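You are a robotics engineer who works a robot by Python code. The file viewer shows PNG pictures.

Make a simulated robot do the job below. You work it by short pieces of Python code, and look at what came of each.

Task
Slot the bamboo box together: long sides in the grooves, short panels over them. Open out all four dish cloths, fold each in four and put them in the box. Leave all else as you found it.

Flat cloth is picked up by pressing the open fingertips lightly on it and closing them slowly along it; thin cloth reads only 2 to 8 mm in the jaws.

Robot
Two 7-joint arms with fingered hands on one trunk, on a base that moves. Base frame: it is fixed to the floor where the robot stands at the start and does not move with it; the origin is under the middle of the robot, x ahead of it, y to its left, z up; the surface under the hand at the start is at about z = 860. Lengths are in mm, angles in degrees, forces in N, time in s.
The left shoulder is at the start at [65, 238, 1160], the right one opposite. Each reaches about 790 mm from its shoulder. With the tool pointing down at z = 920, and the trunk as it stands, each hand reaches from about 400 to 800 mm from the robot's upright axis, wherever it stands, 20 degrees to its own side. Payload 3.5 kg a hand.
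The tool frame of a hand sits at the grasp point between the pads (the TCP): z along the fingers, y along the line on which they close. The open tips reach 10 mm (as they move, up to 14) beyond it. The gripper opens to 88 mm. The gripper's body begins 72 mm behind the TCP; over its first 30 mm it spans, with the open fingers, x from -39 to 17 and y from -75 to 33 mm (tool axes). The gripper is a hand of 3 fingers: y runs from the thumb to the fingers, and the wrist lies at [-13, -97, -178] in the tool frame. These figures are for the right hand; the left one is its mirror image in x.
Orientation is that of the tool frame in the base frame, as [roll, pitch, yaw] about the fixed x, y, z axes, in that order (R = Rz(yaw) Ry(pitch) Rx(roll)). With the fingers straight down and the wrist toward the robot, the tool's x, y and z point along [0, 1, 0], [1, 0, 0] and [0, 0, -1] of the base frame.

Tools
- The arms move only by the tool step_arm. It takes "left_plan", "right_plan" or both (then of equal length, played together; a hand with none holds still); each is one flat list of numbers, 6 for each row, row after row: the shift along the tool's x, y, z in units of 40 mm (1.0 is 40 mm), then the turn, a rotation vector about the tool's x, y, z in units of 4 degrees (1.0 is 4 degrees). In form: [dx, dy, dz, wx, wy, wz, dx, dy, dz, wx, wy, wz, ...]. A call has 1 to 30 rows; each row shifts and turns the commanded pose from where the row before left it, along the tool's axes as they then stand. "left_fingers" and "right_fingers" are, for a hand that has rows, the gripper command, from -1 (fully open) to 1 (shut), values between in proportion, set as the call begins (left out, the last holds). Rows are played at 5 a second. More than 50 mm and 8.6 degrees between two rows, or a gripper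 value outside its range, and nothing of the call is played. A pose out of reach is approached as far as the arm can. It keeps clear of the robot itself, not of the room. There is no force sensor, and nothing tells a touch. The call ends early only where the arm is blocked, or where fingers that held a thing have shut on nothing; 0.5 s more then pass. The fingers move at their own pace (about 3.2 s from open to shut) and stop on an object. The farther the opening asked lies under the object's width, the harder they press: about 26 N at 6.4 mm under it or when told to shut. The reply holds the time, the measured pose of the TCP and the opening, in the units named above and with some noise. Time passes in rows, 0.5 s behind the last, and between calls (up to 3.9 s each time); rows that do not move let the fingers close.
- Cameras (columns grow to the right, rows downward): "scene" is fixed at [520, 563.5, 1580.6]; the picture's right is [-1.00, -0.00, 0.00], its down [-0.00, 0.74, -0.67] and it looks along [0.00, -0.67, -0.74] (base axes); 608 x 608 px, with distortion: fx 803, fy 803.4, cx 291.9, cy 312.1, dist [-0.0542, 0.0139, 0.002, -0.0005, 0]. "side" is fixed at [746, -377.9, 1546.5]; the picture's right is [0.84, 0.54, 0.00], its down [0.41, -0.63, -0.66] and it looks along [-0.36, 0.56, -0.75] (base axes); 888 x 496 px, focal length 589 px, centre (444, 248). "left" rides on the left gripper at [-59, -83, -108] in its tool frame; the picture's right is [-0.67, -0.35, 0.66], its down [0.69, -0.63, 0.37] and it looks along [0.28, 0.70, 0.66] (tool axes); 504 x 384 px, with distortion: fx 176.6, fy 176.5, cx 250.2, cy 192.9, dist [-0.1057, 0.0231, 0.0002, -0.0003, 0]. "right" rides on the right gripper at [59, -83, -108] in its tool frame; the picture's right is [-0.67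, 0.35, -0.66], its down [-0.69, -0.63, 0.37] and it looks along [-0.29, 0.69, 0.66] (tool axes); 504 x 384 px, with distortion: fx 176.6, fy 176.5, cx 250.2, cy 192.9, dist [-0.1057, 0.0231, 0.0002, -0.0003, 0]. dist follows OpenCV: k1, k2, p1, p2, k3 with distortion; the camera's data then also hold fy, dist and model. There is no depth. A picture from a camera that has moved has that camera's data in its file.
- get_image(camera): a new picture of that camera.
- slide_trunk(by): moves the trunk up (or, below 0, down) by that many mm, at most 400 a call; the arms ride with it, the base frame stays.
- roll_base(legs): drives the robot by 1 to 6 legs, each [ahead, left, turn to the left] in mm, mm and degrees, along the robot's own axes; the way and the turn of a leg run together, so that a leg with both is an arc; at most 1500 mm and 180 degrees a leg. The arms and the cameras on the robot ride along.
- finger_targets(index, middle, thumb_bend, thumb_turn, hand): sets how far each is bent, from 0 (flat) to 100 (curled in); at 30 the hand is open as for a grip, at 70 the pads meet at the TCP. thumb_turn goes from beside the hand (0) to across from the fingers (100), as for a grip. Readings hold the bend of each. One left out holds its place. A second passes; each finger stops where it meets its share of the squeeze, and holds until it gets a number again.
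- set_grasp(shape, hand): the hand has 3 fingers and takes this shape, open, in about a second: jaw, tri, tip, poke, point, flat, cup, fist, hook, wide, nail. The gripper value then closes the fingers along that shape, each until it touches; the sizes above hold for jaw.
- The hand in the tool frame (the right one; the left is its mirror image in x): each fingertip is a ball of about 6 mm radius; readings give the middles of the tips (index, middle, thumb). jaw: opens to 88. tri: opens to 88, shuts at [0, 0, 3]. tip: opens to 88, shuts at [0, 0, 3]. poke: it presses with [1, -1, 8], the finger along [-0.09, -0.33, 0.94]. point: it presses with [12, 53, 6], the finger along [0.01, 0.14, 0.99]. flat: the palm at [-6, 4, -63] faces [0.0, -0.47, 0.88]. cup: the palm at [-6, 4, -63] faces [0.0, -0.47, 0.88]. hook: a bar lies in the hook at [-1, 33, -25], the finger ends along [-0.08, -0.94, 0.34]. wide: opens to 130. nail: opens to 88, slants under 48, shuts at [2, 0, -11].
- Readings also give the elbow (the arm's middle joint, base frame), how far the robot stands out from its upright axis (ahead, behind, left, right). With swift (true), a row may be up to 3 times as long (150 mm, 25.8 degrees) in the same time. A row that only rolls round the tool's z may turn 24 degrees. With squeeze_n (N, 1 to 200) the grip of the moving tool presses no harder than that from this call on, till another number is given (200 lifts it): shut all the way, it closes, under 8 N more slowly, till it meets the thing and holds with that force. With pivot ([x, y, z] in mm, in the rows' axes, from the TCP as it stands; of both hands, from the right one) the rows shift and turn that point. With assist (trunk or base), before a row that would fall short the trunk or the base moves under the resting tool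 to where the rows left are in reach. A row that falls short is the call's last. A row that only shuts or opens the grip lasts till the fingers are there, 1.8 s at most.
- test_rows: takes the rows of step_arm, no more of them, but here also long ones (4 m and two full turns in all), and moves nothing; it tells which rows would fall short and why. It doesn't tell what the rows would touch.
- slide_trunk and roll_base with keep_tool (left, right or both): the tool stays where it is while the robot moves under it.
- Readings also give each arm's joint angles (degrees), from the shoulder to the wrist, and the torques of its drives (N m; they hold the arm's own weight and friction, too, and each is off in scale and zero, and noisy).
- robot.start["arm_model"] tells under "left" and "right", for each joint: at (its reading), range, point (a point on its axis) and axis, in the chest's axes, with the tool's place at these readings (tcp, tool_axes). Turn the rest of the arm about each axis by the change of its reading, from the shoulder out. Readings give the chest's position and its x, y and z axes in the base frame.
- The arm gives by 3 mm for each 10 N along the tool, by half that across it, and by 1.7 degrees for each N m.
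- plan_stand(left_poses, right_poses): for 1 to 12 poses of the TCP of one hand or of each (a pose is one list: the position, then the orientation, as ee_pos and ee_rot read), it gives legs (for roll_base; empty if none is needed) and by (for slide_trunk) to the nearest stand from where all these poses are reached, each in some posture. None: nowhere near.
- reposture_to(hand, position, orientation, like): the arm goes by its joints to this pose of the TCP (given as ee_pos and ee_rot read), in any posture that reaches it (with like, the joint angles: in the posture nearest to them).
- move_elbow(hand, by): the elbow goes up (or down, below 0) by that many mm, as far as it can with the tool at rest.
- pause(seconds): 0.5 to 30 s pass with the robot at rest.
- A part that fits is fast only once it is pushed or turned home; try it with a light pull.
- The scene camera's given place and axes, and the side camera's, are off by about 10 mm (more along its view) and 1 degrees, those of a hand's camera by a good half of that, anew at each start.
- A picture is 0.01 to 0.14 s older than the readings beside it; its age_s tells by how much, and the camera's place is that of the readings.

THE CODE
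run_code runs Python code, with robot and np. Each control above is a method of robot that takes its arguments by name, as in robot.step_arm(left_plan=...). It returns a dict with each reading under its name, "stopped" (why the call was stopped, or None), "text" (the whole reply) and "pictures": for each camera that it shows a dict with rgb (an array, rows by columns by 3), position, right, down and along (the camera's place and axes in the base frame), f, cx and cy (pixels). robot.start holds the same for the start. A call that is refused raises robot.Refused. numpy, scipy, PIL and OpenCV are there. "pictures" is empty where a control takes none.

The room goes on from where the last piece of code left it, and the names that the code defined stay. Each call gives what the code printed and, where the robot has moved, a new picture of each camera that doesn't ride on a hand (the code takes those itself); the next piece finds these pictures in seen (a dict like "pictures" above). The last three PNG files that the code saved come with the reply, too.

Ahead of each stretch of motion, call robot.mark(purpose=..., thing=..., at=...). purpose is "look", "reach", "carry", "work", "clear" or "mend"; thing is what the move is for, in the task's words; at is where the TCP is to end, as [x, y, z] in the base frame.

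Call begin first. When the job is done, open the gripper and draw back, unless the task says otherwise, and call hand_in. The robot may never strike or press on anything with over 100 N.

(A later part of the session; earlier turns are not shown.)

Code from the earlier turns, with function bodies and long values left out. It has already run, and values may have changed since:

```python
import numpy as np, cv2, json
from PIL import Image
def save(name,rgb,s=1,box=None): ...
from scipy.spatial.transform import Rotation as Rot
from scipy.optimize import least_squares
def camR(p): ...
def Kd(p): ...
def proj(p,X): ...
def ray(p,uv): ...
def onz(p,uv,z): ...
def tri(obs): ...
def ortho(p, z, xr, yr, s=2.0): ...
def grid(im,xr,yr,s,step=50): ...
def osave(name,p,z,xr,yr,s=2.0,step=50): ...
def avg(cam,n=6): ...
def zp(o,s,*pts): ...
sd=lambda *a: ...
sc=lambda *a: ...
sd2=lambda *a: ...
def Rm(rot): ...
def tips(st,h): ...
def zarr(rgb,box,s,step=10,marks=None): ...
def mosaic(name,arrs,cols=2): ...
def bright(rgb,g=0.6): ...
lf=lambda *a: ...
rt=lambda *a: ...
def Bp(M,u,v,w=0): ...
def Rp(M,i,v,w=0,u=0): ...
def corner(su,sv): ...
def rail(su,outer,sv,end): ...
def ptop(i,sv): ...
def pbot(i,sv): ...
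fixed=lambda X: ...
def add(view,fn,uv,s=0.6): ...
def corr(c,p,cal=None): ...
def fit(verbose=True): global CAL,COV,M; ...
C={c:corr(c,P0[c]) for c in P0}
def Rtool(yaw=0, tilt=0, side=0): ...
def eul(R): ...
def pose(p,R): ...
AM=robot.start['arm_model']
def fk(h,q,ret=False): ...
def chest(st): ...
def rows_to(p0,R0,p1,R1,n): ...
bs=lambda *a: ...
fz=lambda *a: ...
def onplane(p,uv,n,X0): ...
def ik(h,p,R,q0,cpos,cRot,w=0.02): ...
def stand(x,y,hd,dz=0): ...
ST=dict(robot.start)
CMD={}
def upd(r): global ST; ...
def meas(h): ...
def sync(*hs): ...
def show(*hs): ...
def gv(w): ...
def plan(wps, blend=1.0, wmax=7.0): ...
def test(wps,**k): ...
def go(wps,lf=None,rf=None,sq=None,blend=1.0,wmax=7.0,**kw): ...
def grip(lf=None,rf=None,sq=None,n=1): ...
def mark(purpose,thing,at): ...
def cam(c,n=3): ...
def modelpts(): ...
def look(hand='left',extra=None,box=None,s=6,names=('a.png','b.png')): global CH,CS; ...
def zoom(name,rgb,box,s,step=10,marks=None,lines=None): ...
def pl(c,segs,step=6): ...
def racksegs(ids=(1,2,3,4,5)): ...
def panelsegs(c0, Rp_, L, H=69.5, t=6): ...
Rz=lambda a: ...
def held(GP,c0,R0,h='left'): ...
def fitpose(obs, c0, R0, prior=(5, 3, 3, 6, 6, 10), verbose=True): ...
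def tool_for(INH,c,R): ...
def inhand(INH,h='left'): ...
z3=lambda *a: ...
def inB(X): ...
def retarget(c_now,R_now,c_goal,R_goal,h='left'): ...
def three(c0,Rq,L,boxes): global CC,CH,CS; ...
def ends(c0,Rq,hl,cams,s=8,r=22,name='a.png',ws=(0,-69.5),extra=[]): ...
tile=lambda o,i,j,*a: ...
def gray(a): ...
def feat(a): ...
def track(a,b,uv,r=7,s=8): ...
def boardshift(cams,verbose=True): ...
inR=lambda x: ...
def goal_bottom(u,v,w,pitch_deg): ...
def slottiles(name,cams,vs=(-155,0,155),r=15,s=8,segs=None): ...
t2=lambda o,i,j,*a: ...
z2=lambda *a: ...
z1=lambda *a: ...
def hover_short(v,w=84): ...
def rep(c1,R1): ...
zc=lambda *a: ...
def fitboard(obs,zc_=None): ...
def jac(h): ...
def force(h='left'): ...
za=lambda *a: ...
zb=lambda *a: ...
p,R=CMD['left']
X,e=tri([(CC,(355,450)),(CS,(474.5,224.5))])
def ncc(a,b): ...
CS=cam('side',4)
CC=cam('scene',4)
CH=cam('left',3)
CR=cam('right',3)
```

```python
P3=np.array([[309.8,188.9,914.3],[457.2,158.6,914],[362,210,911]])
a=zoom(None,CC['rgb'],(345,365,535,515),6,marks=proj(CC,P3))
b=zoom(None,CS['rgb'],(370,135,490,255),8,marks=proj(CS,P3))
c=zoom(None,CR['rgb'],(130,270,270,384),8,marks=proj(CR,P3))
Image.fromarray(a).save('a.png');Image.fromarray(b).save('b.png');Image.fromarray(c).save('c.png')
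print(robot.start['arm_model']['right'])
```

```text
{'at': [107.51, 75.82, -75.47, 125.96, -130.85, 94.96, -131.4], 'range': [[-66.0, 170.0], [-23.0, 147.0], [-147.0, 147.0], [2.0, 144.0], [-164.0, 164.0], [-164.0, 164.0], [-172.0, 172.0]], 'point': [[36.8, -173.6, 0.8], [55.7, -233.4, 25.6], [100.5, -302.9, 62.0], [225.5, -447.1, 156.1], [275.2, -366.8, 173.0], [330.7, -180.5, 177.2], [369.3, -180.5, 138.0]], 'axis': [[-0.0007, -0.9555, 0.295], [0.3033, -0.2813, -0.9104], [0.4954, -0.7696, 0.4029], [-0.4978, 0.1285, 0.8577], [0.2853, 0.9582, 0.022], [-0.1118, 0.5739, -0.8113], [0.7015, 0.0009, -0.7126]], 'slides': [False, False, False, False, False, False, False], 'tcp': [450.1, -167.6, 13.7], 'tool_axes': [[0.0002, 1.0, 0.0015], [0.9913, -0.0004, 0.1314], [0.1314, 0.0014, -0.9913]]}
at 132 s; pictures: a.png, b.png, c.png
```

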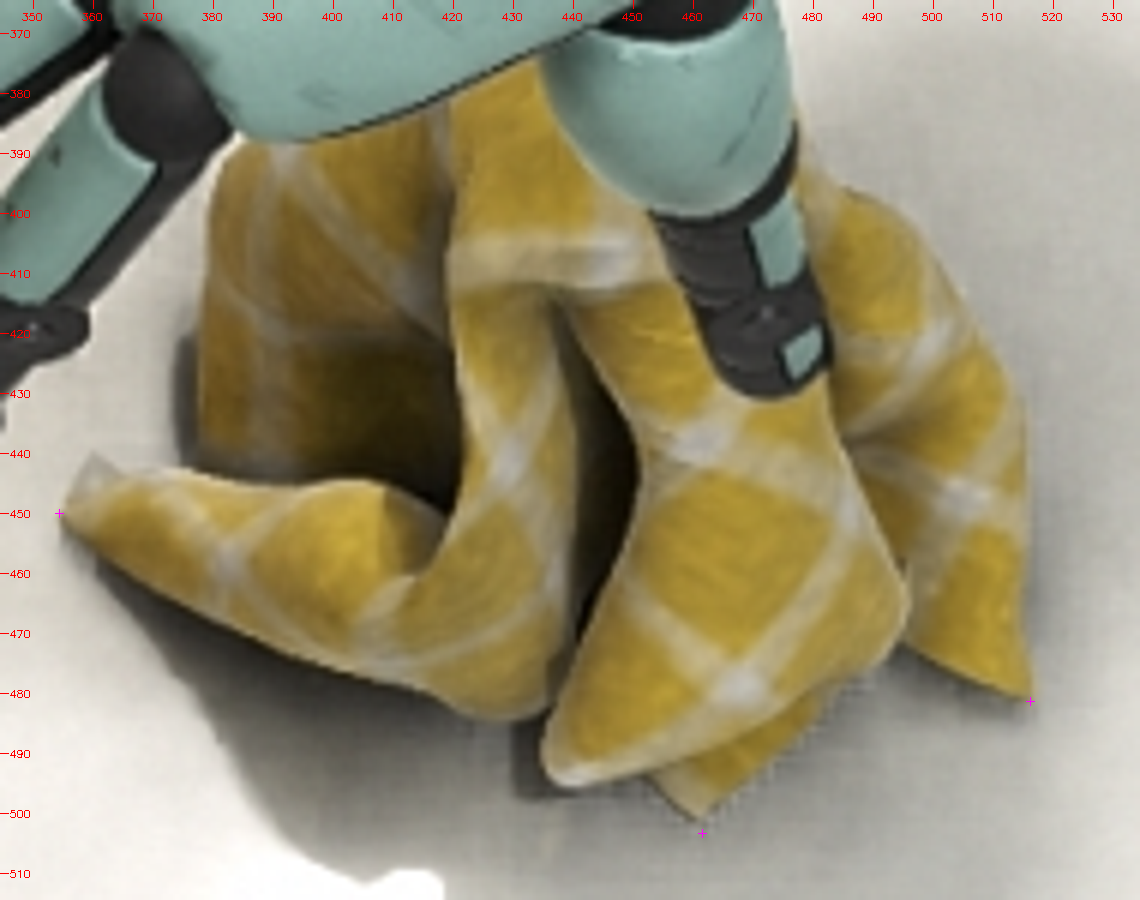

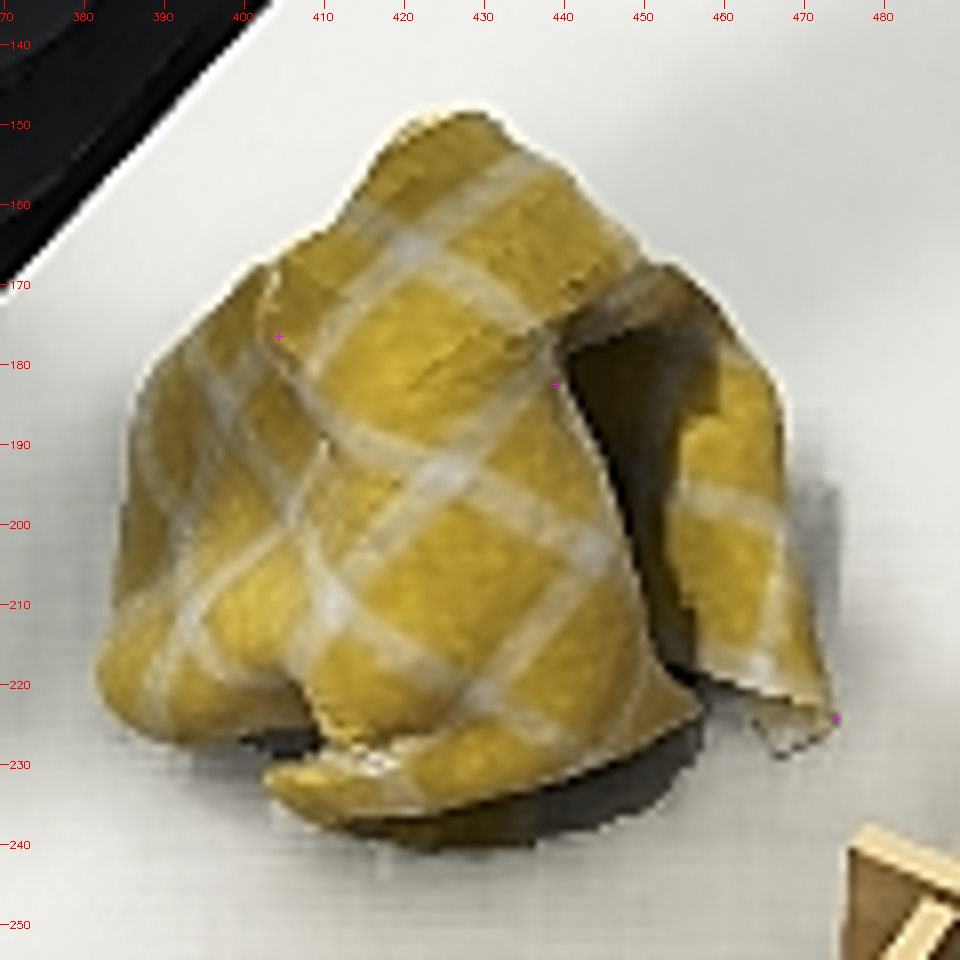

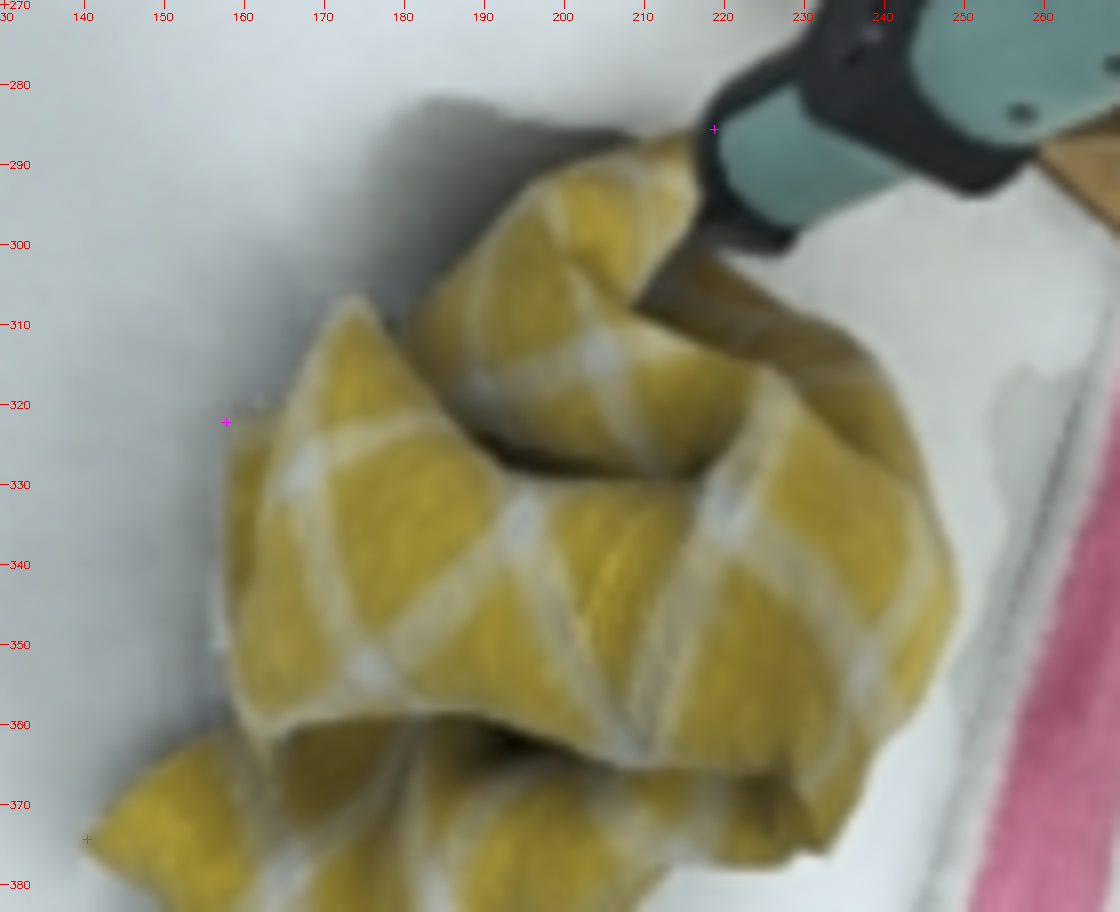

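```python
print('lobe',tri([(CC,(495.5,464)),(CR,(162,361.5))]))
print('cross',tri([(CC,(505.5,447.5)),(CR,(164,378))]))
print('lobe cross',tri([(CC,(467,479)),(CR,(167,328))]))
print('lobe tip',tri([(CC,(437,494)),(CR,(173.5,307))]))
print('edge pt',tri([(CC,(497,471)),(CR,(160,361))]))
q0=np.array(ST['right_joint angles'])
for yaw in (0,20,40,60,80,100,120):
    for tilt in (0,):
        print(yaw, ik('right',np.array([316,175,919.]),Rtool(yaw,tilt),q0,*chest(ST)))
```

```text
lobe (array([332.0120259 , 182.54944008, 934.17545116]), [array([-0., -0.]), array([-0.,  0.])])
cross (array([321.95222736, 170.49779674, 940.85425323]), [array([0.6, 1.2]), array([ 1., -0.])])
lobe cross (array([362.96810858, 207.66945825, 949.46254258]), [array([0.7, 1.1]), array([0.9, 0. ])])
lobe tip (array([386.95090904, 210.7732621 , 929.3587655 ]), [array([-0., -0.]), array([-0., -0.])])
edge pt (array([329.76583743, 182.80913472, 925.15437109]), [array([-1. , -1.7]), array([-1.4,  0. ])])
0 (array([  26.25012882,   71.25455763,  -25.29563415,  143.        ,
       -163.        ,  105.74575973, -144.84096838]), np.float64(44.02895797564088))
20 (array([   9.98803315,   63.48812092,   -7.54549898,  143.        ,
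       -155.12067305,   95.59043209, -171.        ]), np.float64(31.06430729917466))
40 (array([   8.09618743,   83.86656636,  -13.40443563,  143.        ,
       -133.02391647,   61.7860398 , -171.        ]), np.float64(13.01065035514309))
60 (array([ 114.7152527 ,   99.53832432, -136.46832671,  141.81170651,
       -119.30827159,   21.88259158, -171.        ]), np.float64(0.17131982747638322))
80 (array([ 121.2939787 ,   90.06255521, -146.        ,  140.87769452,
       -126.6371992 ,   14.63190396, -171.        ]), np.float64(30.675594839793384))
100 (array([ 119.40362126,   82.8691344 , -146.        ,  140.2689601 ,
       -137.40680545,   10.86583702, -171.        ]), np.float64(61.4191888950796))
120 (array([ 116.69543771,   77.08998894, -146.        ,  138.13492739,
       -149.44582811,    4.60340827, -171.        ]), np.float64(90.30539052006904))
at 132 s; pictures: none, as the robot has not moved
```

```python
RL=Rtool(-65)
pC=np.array([308,187.5,918.5])
RW=(np.array([450,90,1130.]),Rtool(5,0,45))
wps=[{'left':([370,480,1060],Rtool(-52)),'right':RW,'v':45},{'left':(pC+[0,25,85],RL),'v':45},{'left':(pC+[0,0,55],RL),'v':30}]
test(wps+[{'left':(pC,RL)}])
ql=np.array(ST['left_joint angles']); print(ik('left',pC,RL,ql,*chest(ST)))
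qr=np.array(ST['right_joint angles']); print(ik('right',*RW,qr,*chest(ST)))
```

```text
19 rows: every row is in reach
(array([  53.54184114,  -12.49309625,  -49.43617088,   94.29706478,
         60.67611762, -106.09246861,   44.12192967]), np.float64(0.05264701756422901))
(array([ 157.33843729,  117.61606761, -146.        ,  110.56109529,
        -64.32065461,   49.62978164, -171.        ]), np.float64(3.3036643140798816))
at 132 s; pictures: scene, side
```

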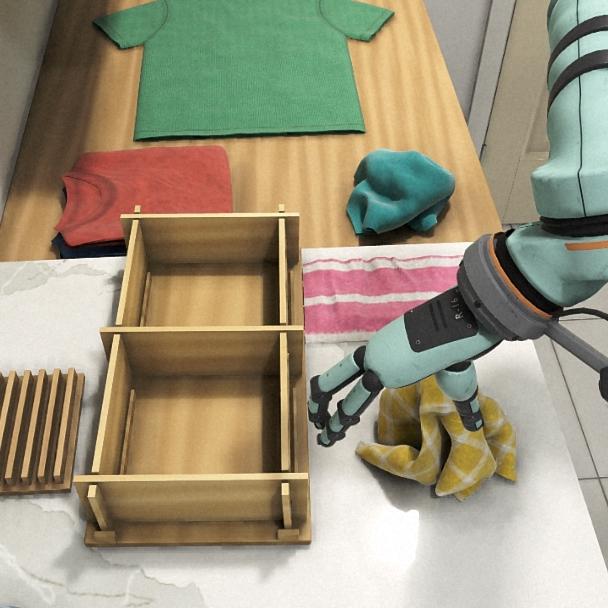

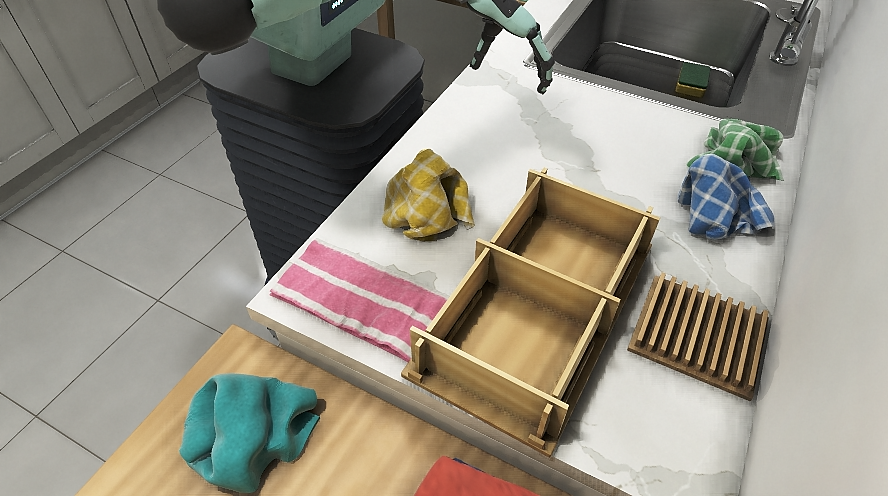

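```python
def wrist(h,p,R): return np.array(p)+R@np.array([-13 if h=='right' else 13,-97,-178.])
for side in (45,70,90):
  for yaw in (5,35,-25):
    print(side,yaw,end=' ')
    test([{'right':RW,'v':45},{'right':([450,280,1040],Rtool(yaw,0,side))},{'right':([450,330,1200],Rtool(5,0,15))}])
```

```text
45 5 17 rows: every row is in reach
45 35 19 rows: every row is in reach
45 -25 19 rows: every row is in reach
70 5 21 rows: every row is in reach
70 35 22 rows: right hand would fall short: row 12 (row 12: joint 7 at its end (1 is at the shoulder); short by 37.0 mm and 7.0 degrees; another posture of the arm reaches the last pose; with assist the robot looks for a place from which the rows are in reach)
70 -25 22 rows: right hand would fall short: row 12, 13 (row 12: joint 5 at its end (1 is at the shoulder); short by 10.0 mm and 2.0 degrees; another posture of the arm reaches the last pose; with assist the robot looks for a place from which the rows are in reach)
90 5 25 rows: every row is in reach
90 35 27 rows: right hand would fall short: row 14, 15 (row 14: joint 7 at its end (1 is at the shoulder); short by 17.0 mm and 5.0 degrees; another posture of the arm reaches the last pose; with assist the robot looks for a place from which the rows are in reach)
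90 -25 27 rows: right hand would fall short: row 16, 17, 18, 19, 20 (row 16: joint 5 at its end (1 is at the shoulder); short by 7.0 mm and 3.0 degrees; another posture of the arm reaches the last pose; with assist the robot looks for a place from which the rows are in reach)
at 132 s; pictures: scene, side
```

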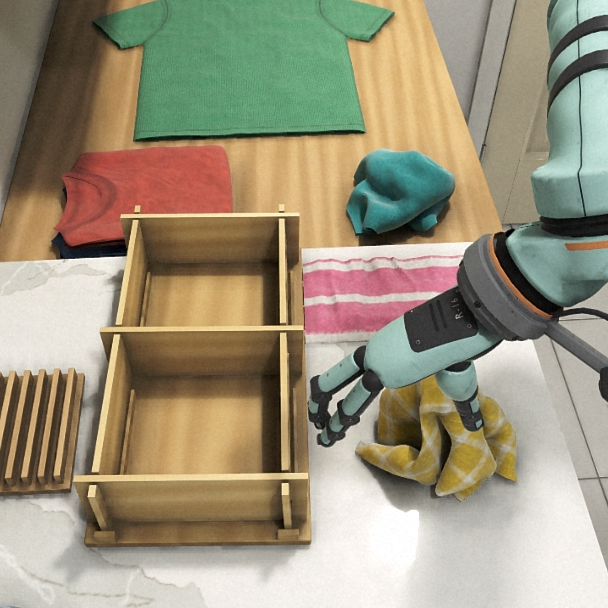

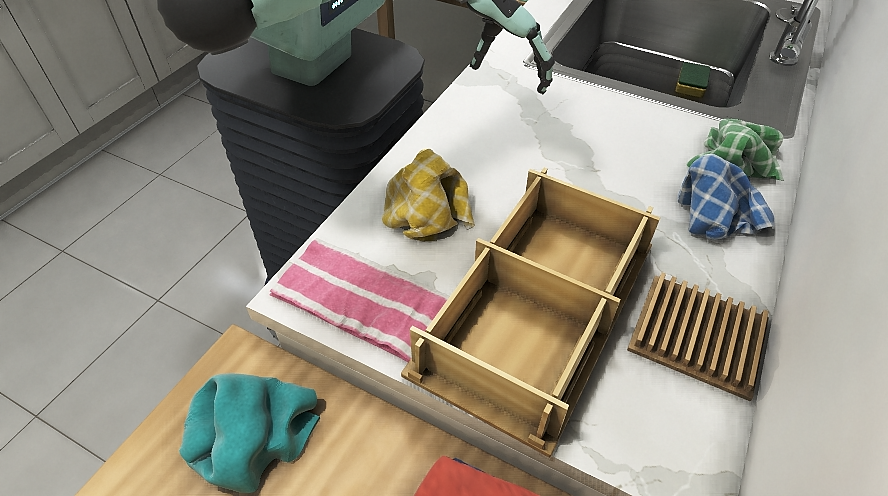

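```python
def ikm(h,p,R,q0,cp=None,wm=1.0):
    # IK that also maximises joint margins, starting from q0
    cpos,cRot=cp or chest(ST)
    rg=np.array(AM[h]['range']); lo=rg[:,0]+1; hi=rg[:,1]-1; mid=rg.mean(1); half=(rg[:,1]-rg[:,0])/2
    pl=cRot.T@(np.array(p)-cpos); Rl=cRot.T@R; q0=np.clip(q0,lo+.01,hi-.01)
    def f(q):
        a,b=fk(h,q); return np.r_[a-pl,3*Rot.from_matrix(Rl.T@b).as_rotvec(degrees=True),wm*((q-mid)/half)**3]
    s=least_squares(f,q0,bounds=(lo,hi),max_nfev=80); return s.x,np.linalg.norm(s.fun[:6])
def branches(h,p,R,n=14,cp=None):
    rg=np.array(AM[h]['range']); rs=np.random.RandomState(0); out=[]
    for i in range(n):
        q,e=ikm(h,p,R,rg[:,0]+(rg[:,1]-rg[:,0])*(0.15+0.7*rs.rand(7)),cp)
        if e<1.5 and not any(np.abs(q-o).max()<15 for o in out): out.append(q)
    return [o.round().astype(int).tolist() for o in out]
for nm,(p_,R_) in dict(wait=RW,side70=([450,280,1040],Rtool(5,0,70)),side70y=([450,280,1040],Rtool(35,0,70)),up=([450,330,1200],Rtool(5,0,15)),near=([370,325,918],Rtool(20)),far=([600,325,918],Rtool(20)),box=([600,0,960],Rtool(0))).items():
    print(nm,branches('right',p_,R_))
```

```text
wait [[12, 85, 17, 108, -86, 70, -164], [7, 132, -17, 108, 4, 40, 144], [20, 72, 21, 108, 127, -88, 66], [135, 20, 127, 111, -34, -129, -29], [2, 138, -18, 107, -142, -43, -25]]
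side70 [[45, 83, -49, 124, -102, 7, -102], [36, 78, -36, 123, 87, -15, 76], [21, 40, 0, 122, 92, -63, 75], [72, 89, -82, 124, -78, -8, -115], [24, 13, 16, 122, 94, -97, 77], [123, -9, 146, 123, 32, -159, 9], [25, 64, -18, 122, 90, -34, 75], [31, 74, -28, 123, -103, 22, -116]]
side70y [[89, 78, -100, 99, 0, 49, 132], [35, 34, 2, 97, 131, -96, 56], [102, 75, -118, 99, -140, -53, -32]]
up [[113, 69, -68, 113, 115, -91, 107], [123, 71, -81, 114, -112, 82, -124]]
near [[57, 50, -58, 137, 71, -111, 109], [89, 58, -92, 137, 64, -86, 122], [21, -2, -18, 135, 118, 145, 129], [104, 56, -108, 137, -163, 76, -94], [34, 26, -32, 136, 70, -136, 93]]
far [[69, 40, -53, 83, 70, -78, 62], [54, -9, 17, 82, 140, 105, 134], [102, 46, -108, 83, -120, 42, -130], [54, 18, -17, 82, 54, -100, 46], [121, -22, 141, 82, -48, -55, -54]]
box [[47, 69, -27, 82, 84, -76, 44], [67, 6, 64, 83, 123, 113, 100], [44, 34, 19, 82, 61, -111, 31], [90, 83, -97, 83, -106, 43, -158], [61, 10, 54, 83, 28, -116, 4], [51, 21, 36, 82, 46, -117, 20], [74, 4, 74, 83, 7, -108, -15]]
at 132 s; pictures: none, as the robot has not moved
```

```python
cp=chest(ST)
def world(h,q,cp=None):
    cpos,cRot=cp or chest(ST); a,b=fk(h,q); return cpos+cRot@a,cRot@b
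def handpts(h,p,R):
    s=1 if h=='right' else -1
    return p+np.array([[0,50,5],[0,-50,5],[59*s,-83,-108],[-13*s,-97,-178],[0,20,-90]])@R.T
qr=np.array(ST['right_joint angles'])
RW=(np.array([450,90,1150.]),Rtool(5,0,45))
for like in ([20,72,21,108,127,-88,66],[60,80,-30,108,127,-70,66]):
    q1,e=ik('right',*RW,np.array(like,float),*cp); print(q1.round(),e)
    for t in np.linspace(0,1,9):
        p_,R_=world('right',qr+(q1-qr)*t); hp=handpts('right',p_,R_); print('  ',p_.round(),R_[:,2].round(2),'minz',hp[:,2].min().round(),'cam',hp[2].round())
for nm,(p_,R_) in dict(C=(pC,RL),hang=([450,400,1260],Rtool(-20,0,0)),hang2=([450,400,1260],Rtool(-20,30,0)),up=([450,560,1200],Rtool(5,0,-15)),near=([370,560,918],Rtool(-10)),far=([600,560,918],Rtool(-10)),side=([450,500,1040],Rtool(5,0,-70))).items():
    print(nm,branches('left',p_,R_))
```

```text
[ 22.  74.  20. 107. 129. -89.  67.] 0.0010581611980744977
   [ 441.  258. 1113.] [ 0. -0. -1.] minz 1108.0 cam [ 353.  309. 1221.]
   [ 386.  344. 1133.] [-0.36  0.59 -0.73] minz 1110.0 cam [ 358.  322. 1277.]
   [ 365.  392. 1226.] [-0.41  0.91 -0.02] minz 1188.0 cam [ 399.  290. 1329.]
   [ 408.  368. 1332.] [0.01 0.77 0.64] minz 1260.0 cam [ 456.  228. 1332.]
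   [ 493.  286. 1378.] [0.63 0.34 0.7 ] minz 1286.0 cam [ 486.  169. 1286.]
   [ 564.  190. 1340.] [0.99 0.03 0.15] minz 1236.0 cam [ 472.  137. 1236.]
   [ 578.  126. 1253.] [ 0.86  0.09 -0.51] minz 1214.0 cam [ 433.  119. 1221.]
   [ 532.   99. 1179.] [ 0.41  0.41 -0.82] minz 1149.0 cam [ 397.   92. 1240.]
   [ 450.   90. 1150.] [-0.06  0.7  -0.71] minz 1146.0 cam [ 370.   48. 1268.]
[ 19.  79.  19. 107. 131. -82.  63.] 0.01557647291991679
   [ 441.  258. 1113.] [ 0. -0. -1.] minz 1108.0 cam [ 353.  309. 1221.]
   [ 387.  339. 1129.] [-0.36  0.58 -0.73] minz 1106.0 cam [ 361.  318. 1274.]
   [ 368.  383. 1217.] [-0.4   0.92 -0.03] minz 1178.0 cam [ 404.  284. 1322.]
   [ 412.  360. 1319.] [0.03 0.79 0.61] minz 1248.0 cam [ 459.  220. 1323.]
   [ 495.  280. 1363.] [0.64 0.37 0.67] minz 1276.0 cam [ 487.  160. 1276.]
   [ 563.  185. 1327.] [0.99 0.04 0.14] minz 1226.0 cam [ 471.  126. 1226.]
   [ 576.  119. 1245.] [ 0.86  0.08 -0.51] minz 1206.0 cam [ 432.  110. 1212.]
   [ 531.   94. 1174.] [ 0.41  0.39 -0.82] minz 1145.0 cam [ 395.   87. 1235.]
   [ 450.   90. 1150.] [-0.06  0.7  -0.71] minz 1146.0 cam [ 370.   48. 1268.]
C [[43, -22, -42, 94, 158, 113, 141], [92, 7, -80, 95, 74, -67, 64], [120, 6, -103, 95, -124, 35, -121]]
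hang [[120, 41, -62, 87, 121, -105, 83], [134, 46, -84, 87, -102, 86, -156]]
hang2 [[110, 50, -57, 115, 84, -92, 98], [124, 55, -74, 115, 83, -78, 99], [82, -4, -5, 113, 125, 150, 134], [134, 56, -86, 115, -135, 68, -117], [88, 22, -23, 113, 81, -131, 91], [95, 35, -36, 114, 83, -115, 95]]
up [[108, 72, -65, 110, 115, -91, 98], [121, 75, -82, 110, -110, 80, -131], [-41, 146, 74, 100, -93, 67, -135], [158, -22, 133, 110, -56, -94, -17]]
near [[51, 58, -50, 135, 70, -100, 95], [86, 68, -91, 136, 61, -76, 109], [22, 0, -7, 134, 126, 144, 124], [92, 68, -97, 136, -161, 73, -110], [27, 21, -17, 134, 69, -136, 74]]
far [[71, 39, -53, 76, 72, -75, 56], [59, -10, 23, 75, 140, 101, 133], [101, 44, -107, 76, -113, 41, -137], [58, 21, -20, 75, 56, -94, 44], [114, -22, 131, 76, -46, -59, -46], [63, 30, -35, 75, 64, -86, 50]]
side [[41, 59, -35, 121, -131, 33, -99], [39, 56, -31, 121, 69, -37, 95], [31, 38, -14, 120, 76, -59, 86], [100, 74, -111, 122, -44, -24, -132], [28, 16, 0, 120, 79, -83, 80]]
at 132 s; pictures: none, as the robot has not moved
```

```python
mark('reach','yellow dish cloth',RW[0])
try:
    r=upd(robot.reposture_to(hand='right',position=[float(v) for v in RW[0]],orientation=[float(v) for v in eul(RW[1])],like=[22,74,20,107,129,-89,67]))
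    sync('right'); show('right')
    wps=[{'left':([370,480,1060],Rtool(-52)),'v':45},{'left':(pC+[0,25,85],RL),'v':45},{'left':(pC+[0,0,55],RL),'v':30}]
    if test(wps):
        mark('reach','yellow dish cloth',pC)
        go(wps); show('left')
        CH=cam('left',3)
        Image.fromarray(zoom(None,CH['rgb'],(170,120,370,300),5,marks=proj(CH,np.vstack([P3[:1],tips(ST,'left'),tips(ST,'left')-[0,0,55]])))).save('a.png')
except robot.Refused as e: print('refused',e)
```

```text
right pos [451.0, 90.2, 1149.0] rot [179.9, -45.0, 95.1] w 87.8 err [0. 0. 0.] q [10.0, 92.0, 18.0, 107.0, 137.0, -66.0, 52.0] tips [[4.5, 49.2, 1.6], [-9.2, 50.4, 3.3], [0.4, -49.3, 0.7]]
t 137.0 base [-36.2, 382.3, 4.9] chest [-21.9, 382.6, 1159.6]
18 rows: every row is in reach
left pos [307.3, 186.6, 972.0] rot [-179.7, -0.1, 25.0] w 34.4 err [-0.7 -0.9 -1.5] q [86.0, 5.0, -65.0, 98.0, 80.0, -86.0, 63.0] tips [[-4.0, 25.0, 3.1], [8.8, 23.4, 3.0], [0.4, -23.9, 2.7]]
t 141.8 base [-36.3, 382.3, 4.9] chest [-20.7, 380.0, 1159.3]
at 142 s; pictures: scene, side, a.png
```

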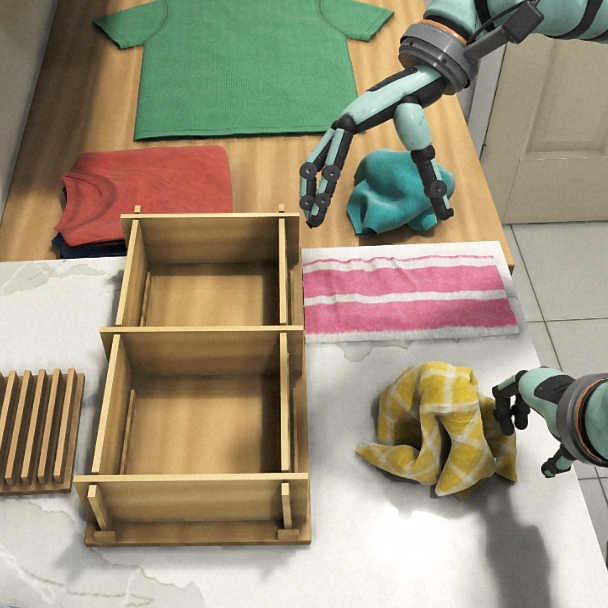

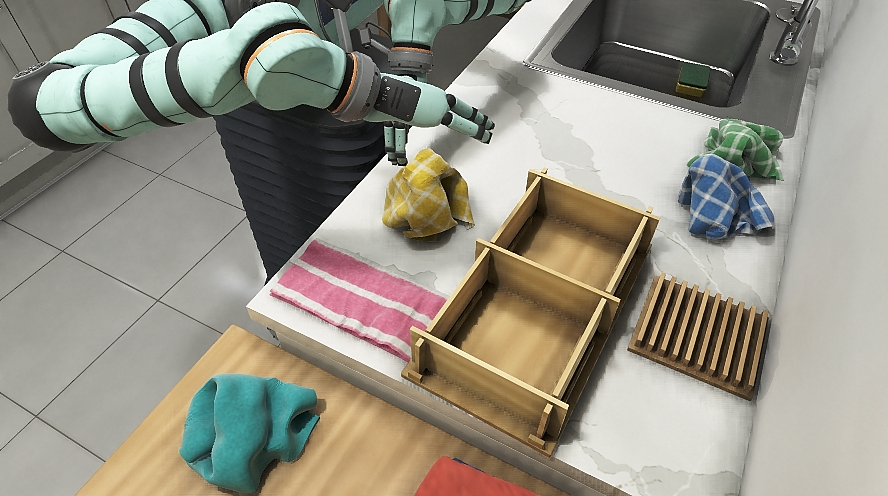

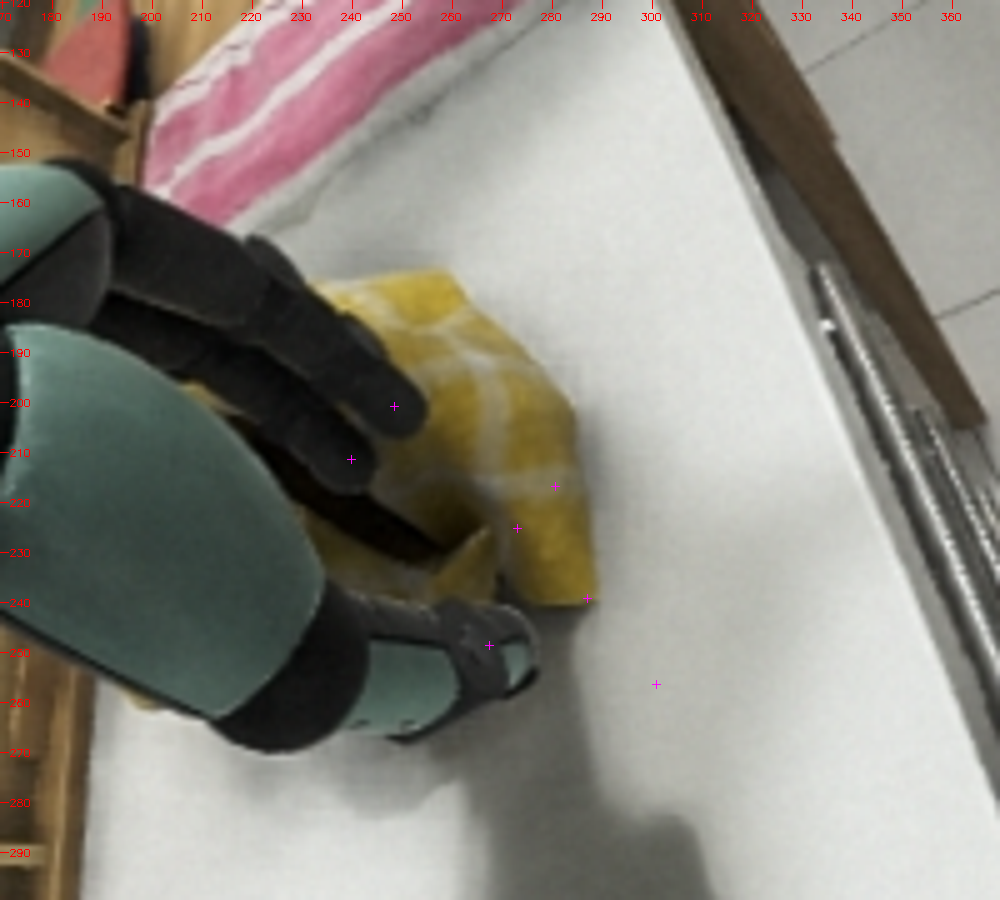

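```python
go([{'left':(pC+[0.7,0.9,10],RL),'v':25},{'left':(pC+[0.7,0.9,1.5],RL),'v':8}]); show('left')
CH0=cam('left',2)
grip(lf=1,sq=20); show('left')
CH=cam('left',2); CC=cam('scene',2)
mosaic('a.png',[zoom(None,CH0['rgb'],(200,160,340,290),5),zoom(None,CH['rgb'],(200,160,340,290),5),zoom(None,CC['rgb'],(440,380,580,510),5)])
```

```text
left pos [308.1, 187.6, 920.8] rot [-179.9, -0.2, 25.0] w 34.7 err [-0.6 -0.8  0.8] q [80.0, 4.0, -69.0, 97.0, 72.0, -82.0, 60.0] tips [[-4.0, 25.0, 3.1], [8.8, 23.4, 3.0], [0.4, -23.9, 2.7]]
t 142.8 base [-36.2, 382.3, 4.9] chest [-20.9, 380.1, 1158.6]
left pos [308.1, 187.5, 920.3] rot [-179.8, -0.1, 25.0] w 0.0 err [-0.6 -0.9  0.3] q [80.0, 4.0, -69.0, 97.0, 72.0, -82.0, 60.0] tips [[-5.3, 1.2, 4.3], [8.5, -0.3, 2.9], [0.6, 3.2, 2.0]]
t 145.3 base [-36.3, 382.3, 4.9] chest [-20.8, 380.0, 1158.5]
at 145 s; pictures: scene, side, a.png
```

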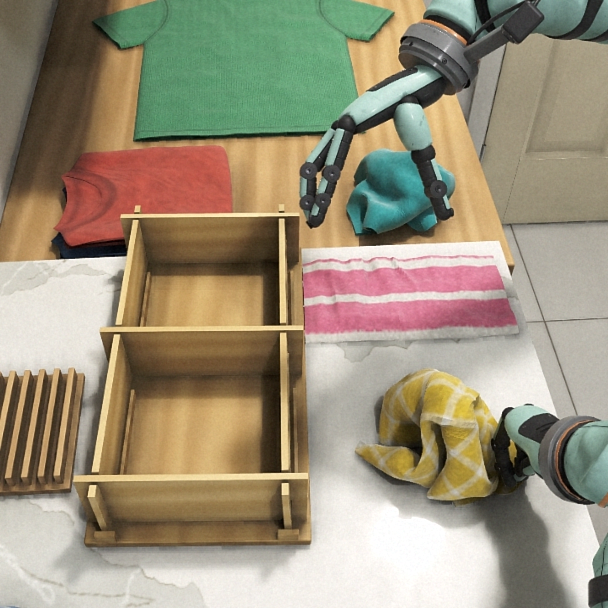

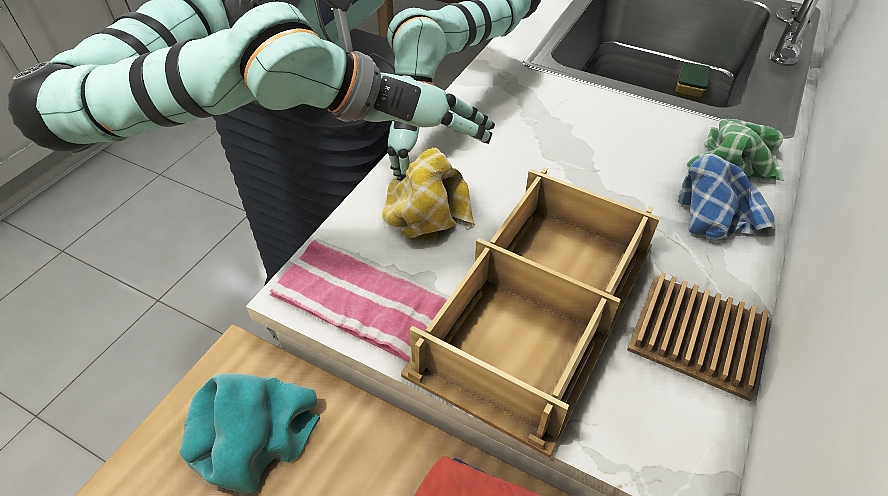

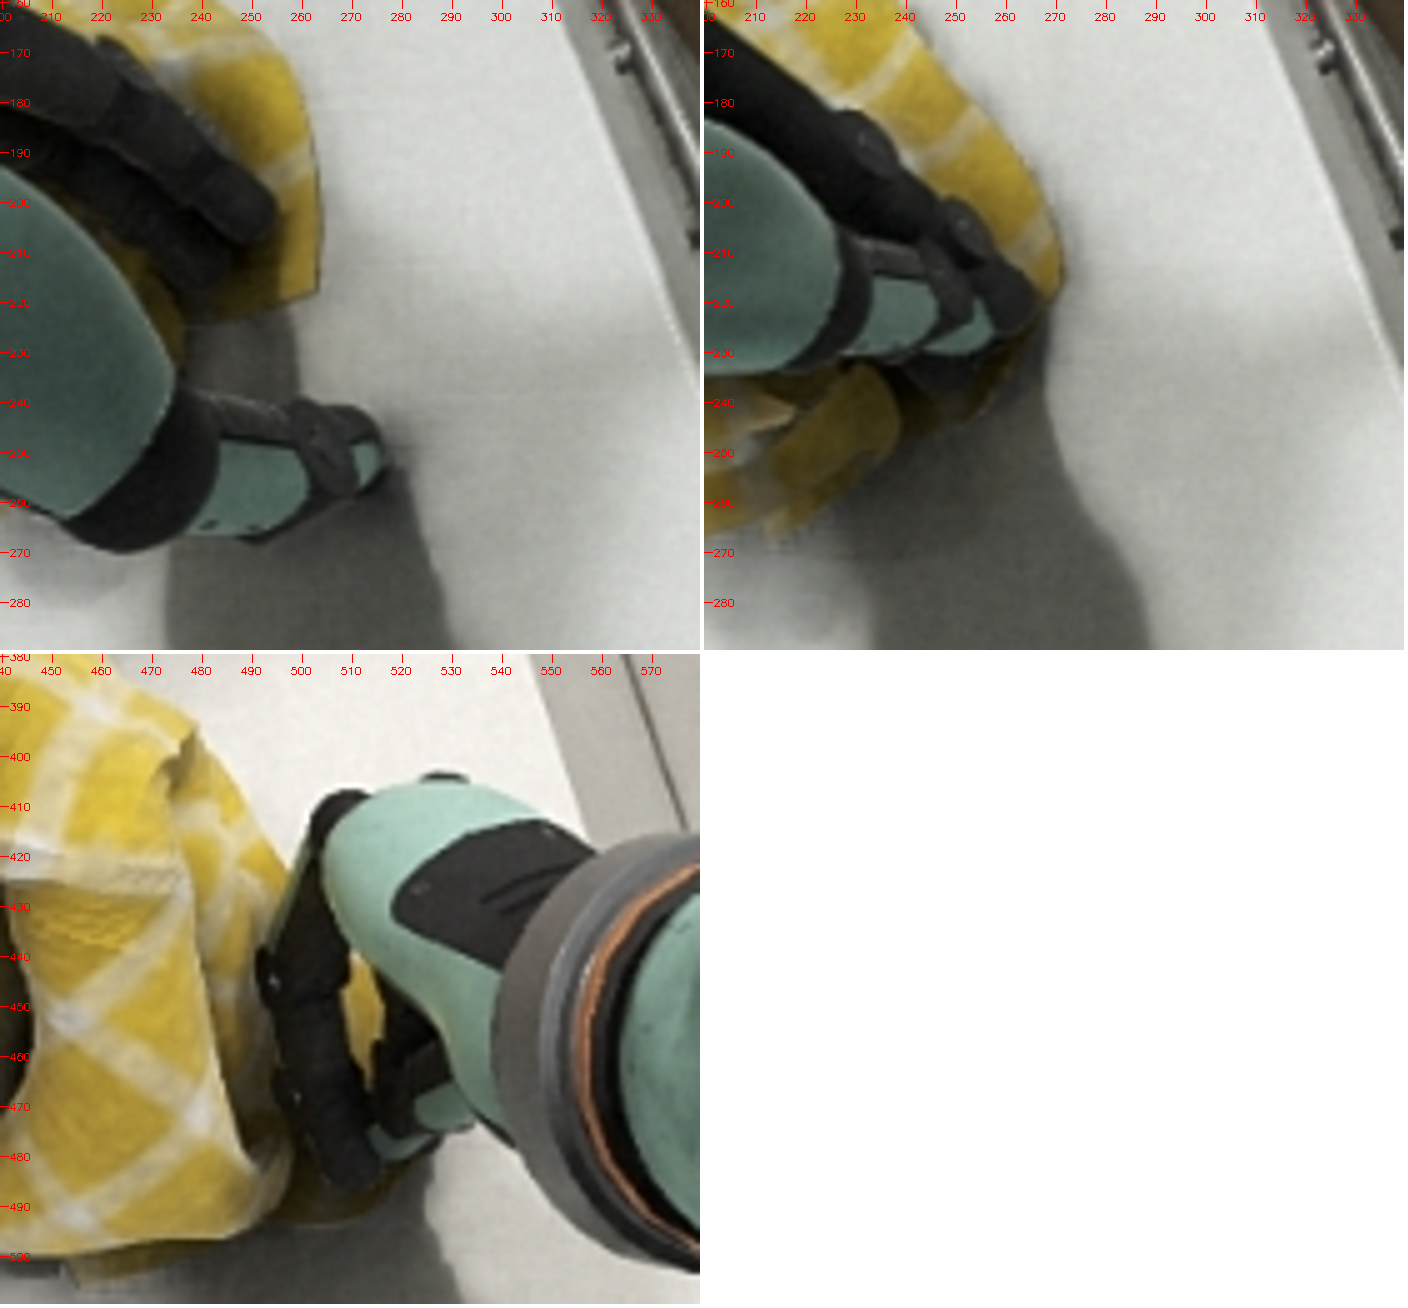

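```python
mark('carry','yellow dish cloth',[450,400,1260])
go([{'left':(pC+[2,2,20],RL),'v':12},{'left':(pC+[12,14,80],RL),'v':25}]); show('left')
CH=cam('left',2); CC=cam('scene',2)
mosaic('a.png',[zoom(None,CH['rgb'],(200,160,340,290),5),zoom(None,CC['rgb'],(420,370,560,500),5)])
```

```text
left pos [319.5, 201.2, 997.9] rot [-179.7, -0.1, 25.0] w 0.0 err [-0.5 -0.3 -0.6] q [88.0, 8.0, -62.0, 100.0, 84.0, -88.0, 62.0] tips [[-5.7, 3.9, 3.7], [7.9, 0.6, 3.4], [1.1, -0.3, 0.6]]
t 146.9 base [-36.3, 382.3, 4.9] chest [-20.4, 380.1, 1158.5]
at 147 s; pictures: scene, side, a.png
```

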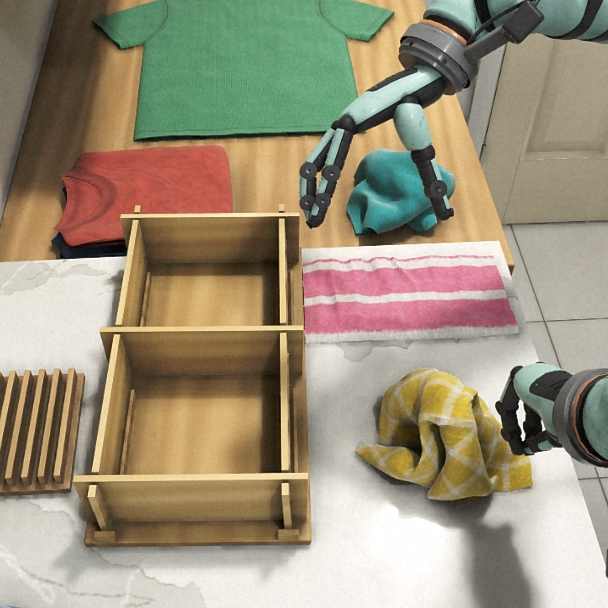

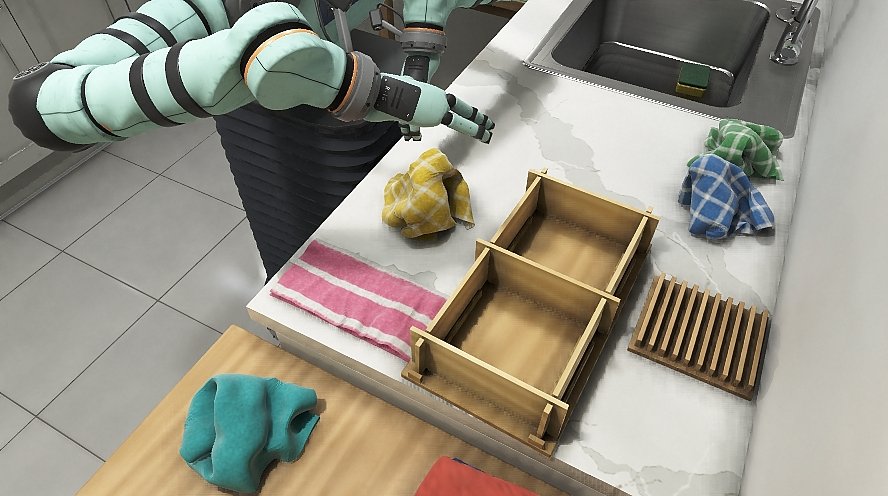

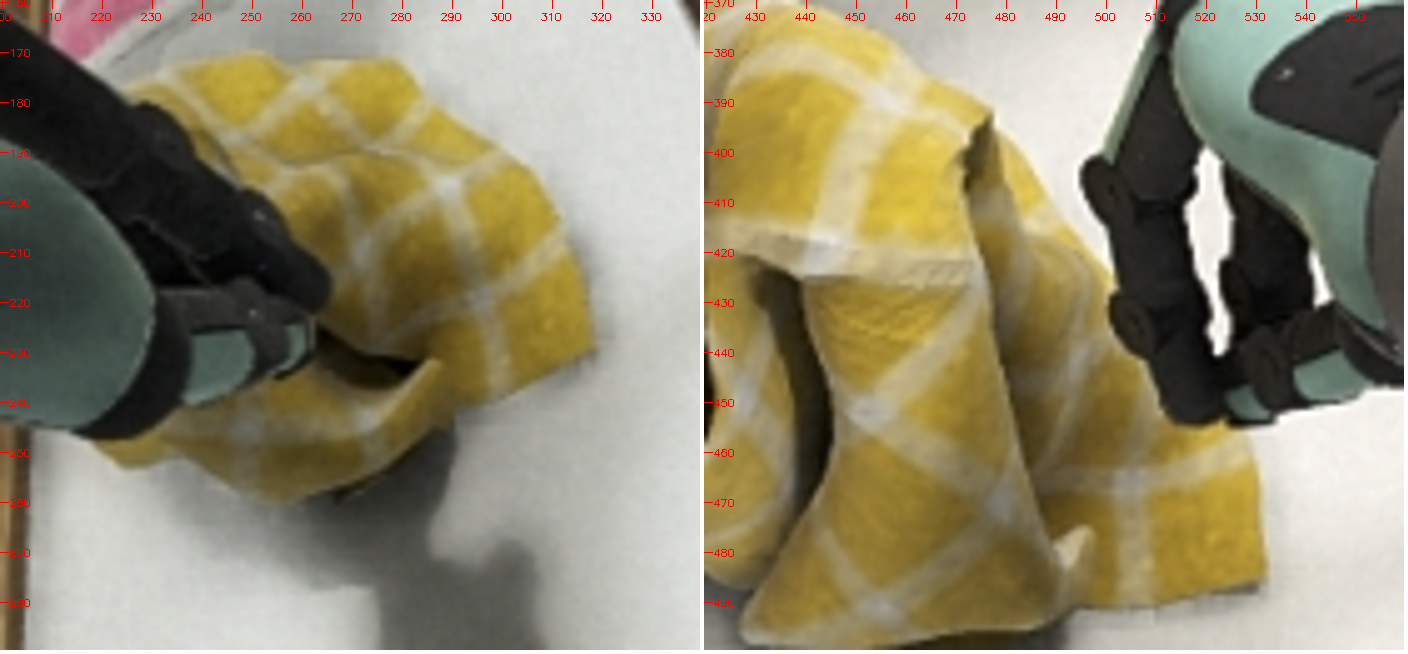

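```python
for nm,a,b in [('C',(532,486),(318.5,229.5)),('cross',(505.5,466),(295.5,219.5)),('e1',(529.5,459.5),(312.5,206.5)),('e2',(506,490.5),(299.5,238.5)),('lobe',(497,475),(287,232))]:
    print(nm,tri([(CC,a),(CH,b)]), onz(CH,b,911.5).round(1), onz(CC,a,911.5).round(1))
osave('a.png',CH,911.5,(260,400),(110,250),6,10)
```

```text
C (array([295.90408603, 193.75980393, 914.2651786 ]), [array([0.2, 0.5]), array([-0.3, -0.3])]) [296.6 193.4 911.5] [295.1 191.8 911.5]
cross (array([318.63640819, 176.30192817, 918.99143718]), [array([0.1, 0.6]), array([-0.2, -0.4])]) [321.8 173.9 911.5] [316.4 171.4 911.5]
e1 (array([295.00203905, 168.01535784, 918.5176912 ]), [array([-0. , -0.2]), array([0.1, 0.1])]) [297.3 164.7 911.5] [292.6 164.1 911.5]
e2 (array([320.27855815, 198.0753357 , 913.2937436 ]), [array([0.1, 0.4]), array([-0.2, -0.3])]) [320.9 197.9 911.5] [319.8 196.7 911.5]
lobe (array([329.44955526, 189.64797893, 924.77901148]), [array([0.3, 1.2]), array([-0.5, -0.8])]) [335.9 186.3 911.5] [325.8 180.9 911.5]
at 147 s; pictures: a.png
```

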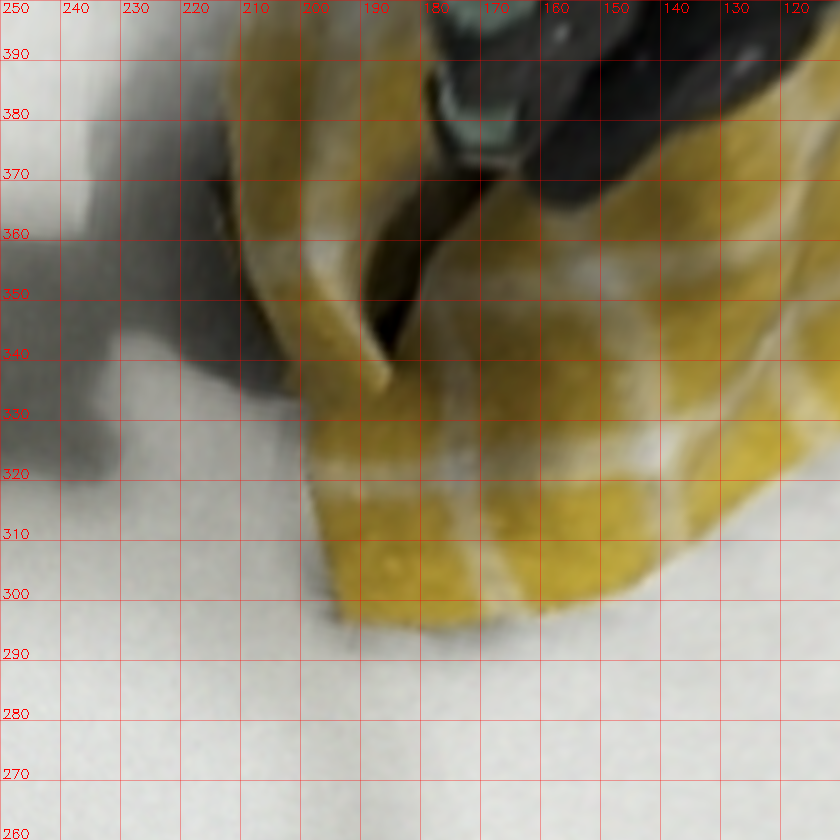

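```python
RL=Rtool(-58); pC=np.array([314.5,169.7,918.0])
mark('mend','yellow dish cloth',pC)
go([{'left':(pC+[-3,6,45],RL),'v':12},{'left':(pC+[0.6,0.8,10],RL),'v':15},{'left':(pC+[0.6,0.8,0],RL),'v':6}],lf=gv(23)); show('left')
CH0=cam('left',2)
Image.fromarray(zoom(None,CH0['rgb'],(200,160,340,290),6)).save('a.png')
```

```text
left pos [314.7, 169.8, 920.7] rot [-180.0, 0.0, 31.8] w 23.5 err [-0.4 -0.7  2.7] q [83.0, 0.0, -71.0, 92.0, 70.0, -82.0, 68.0] tips [[-4.8, 17.8, 3.1], [9.5, 16.7, 3.3], [0.2, -18.1, 1.9]]
t 149.2 base [-36.2, 382.3, 4.9] chest [-21.5, 380.5, 1158.7]
at 149 s; pictures: scene, side, a.png
```

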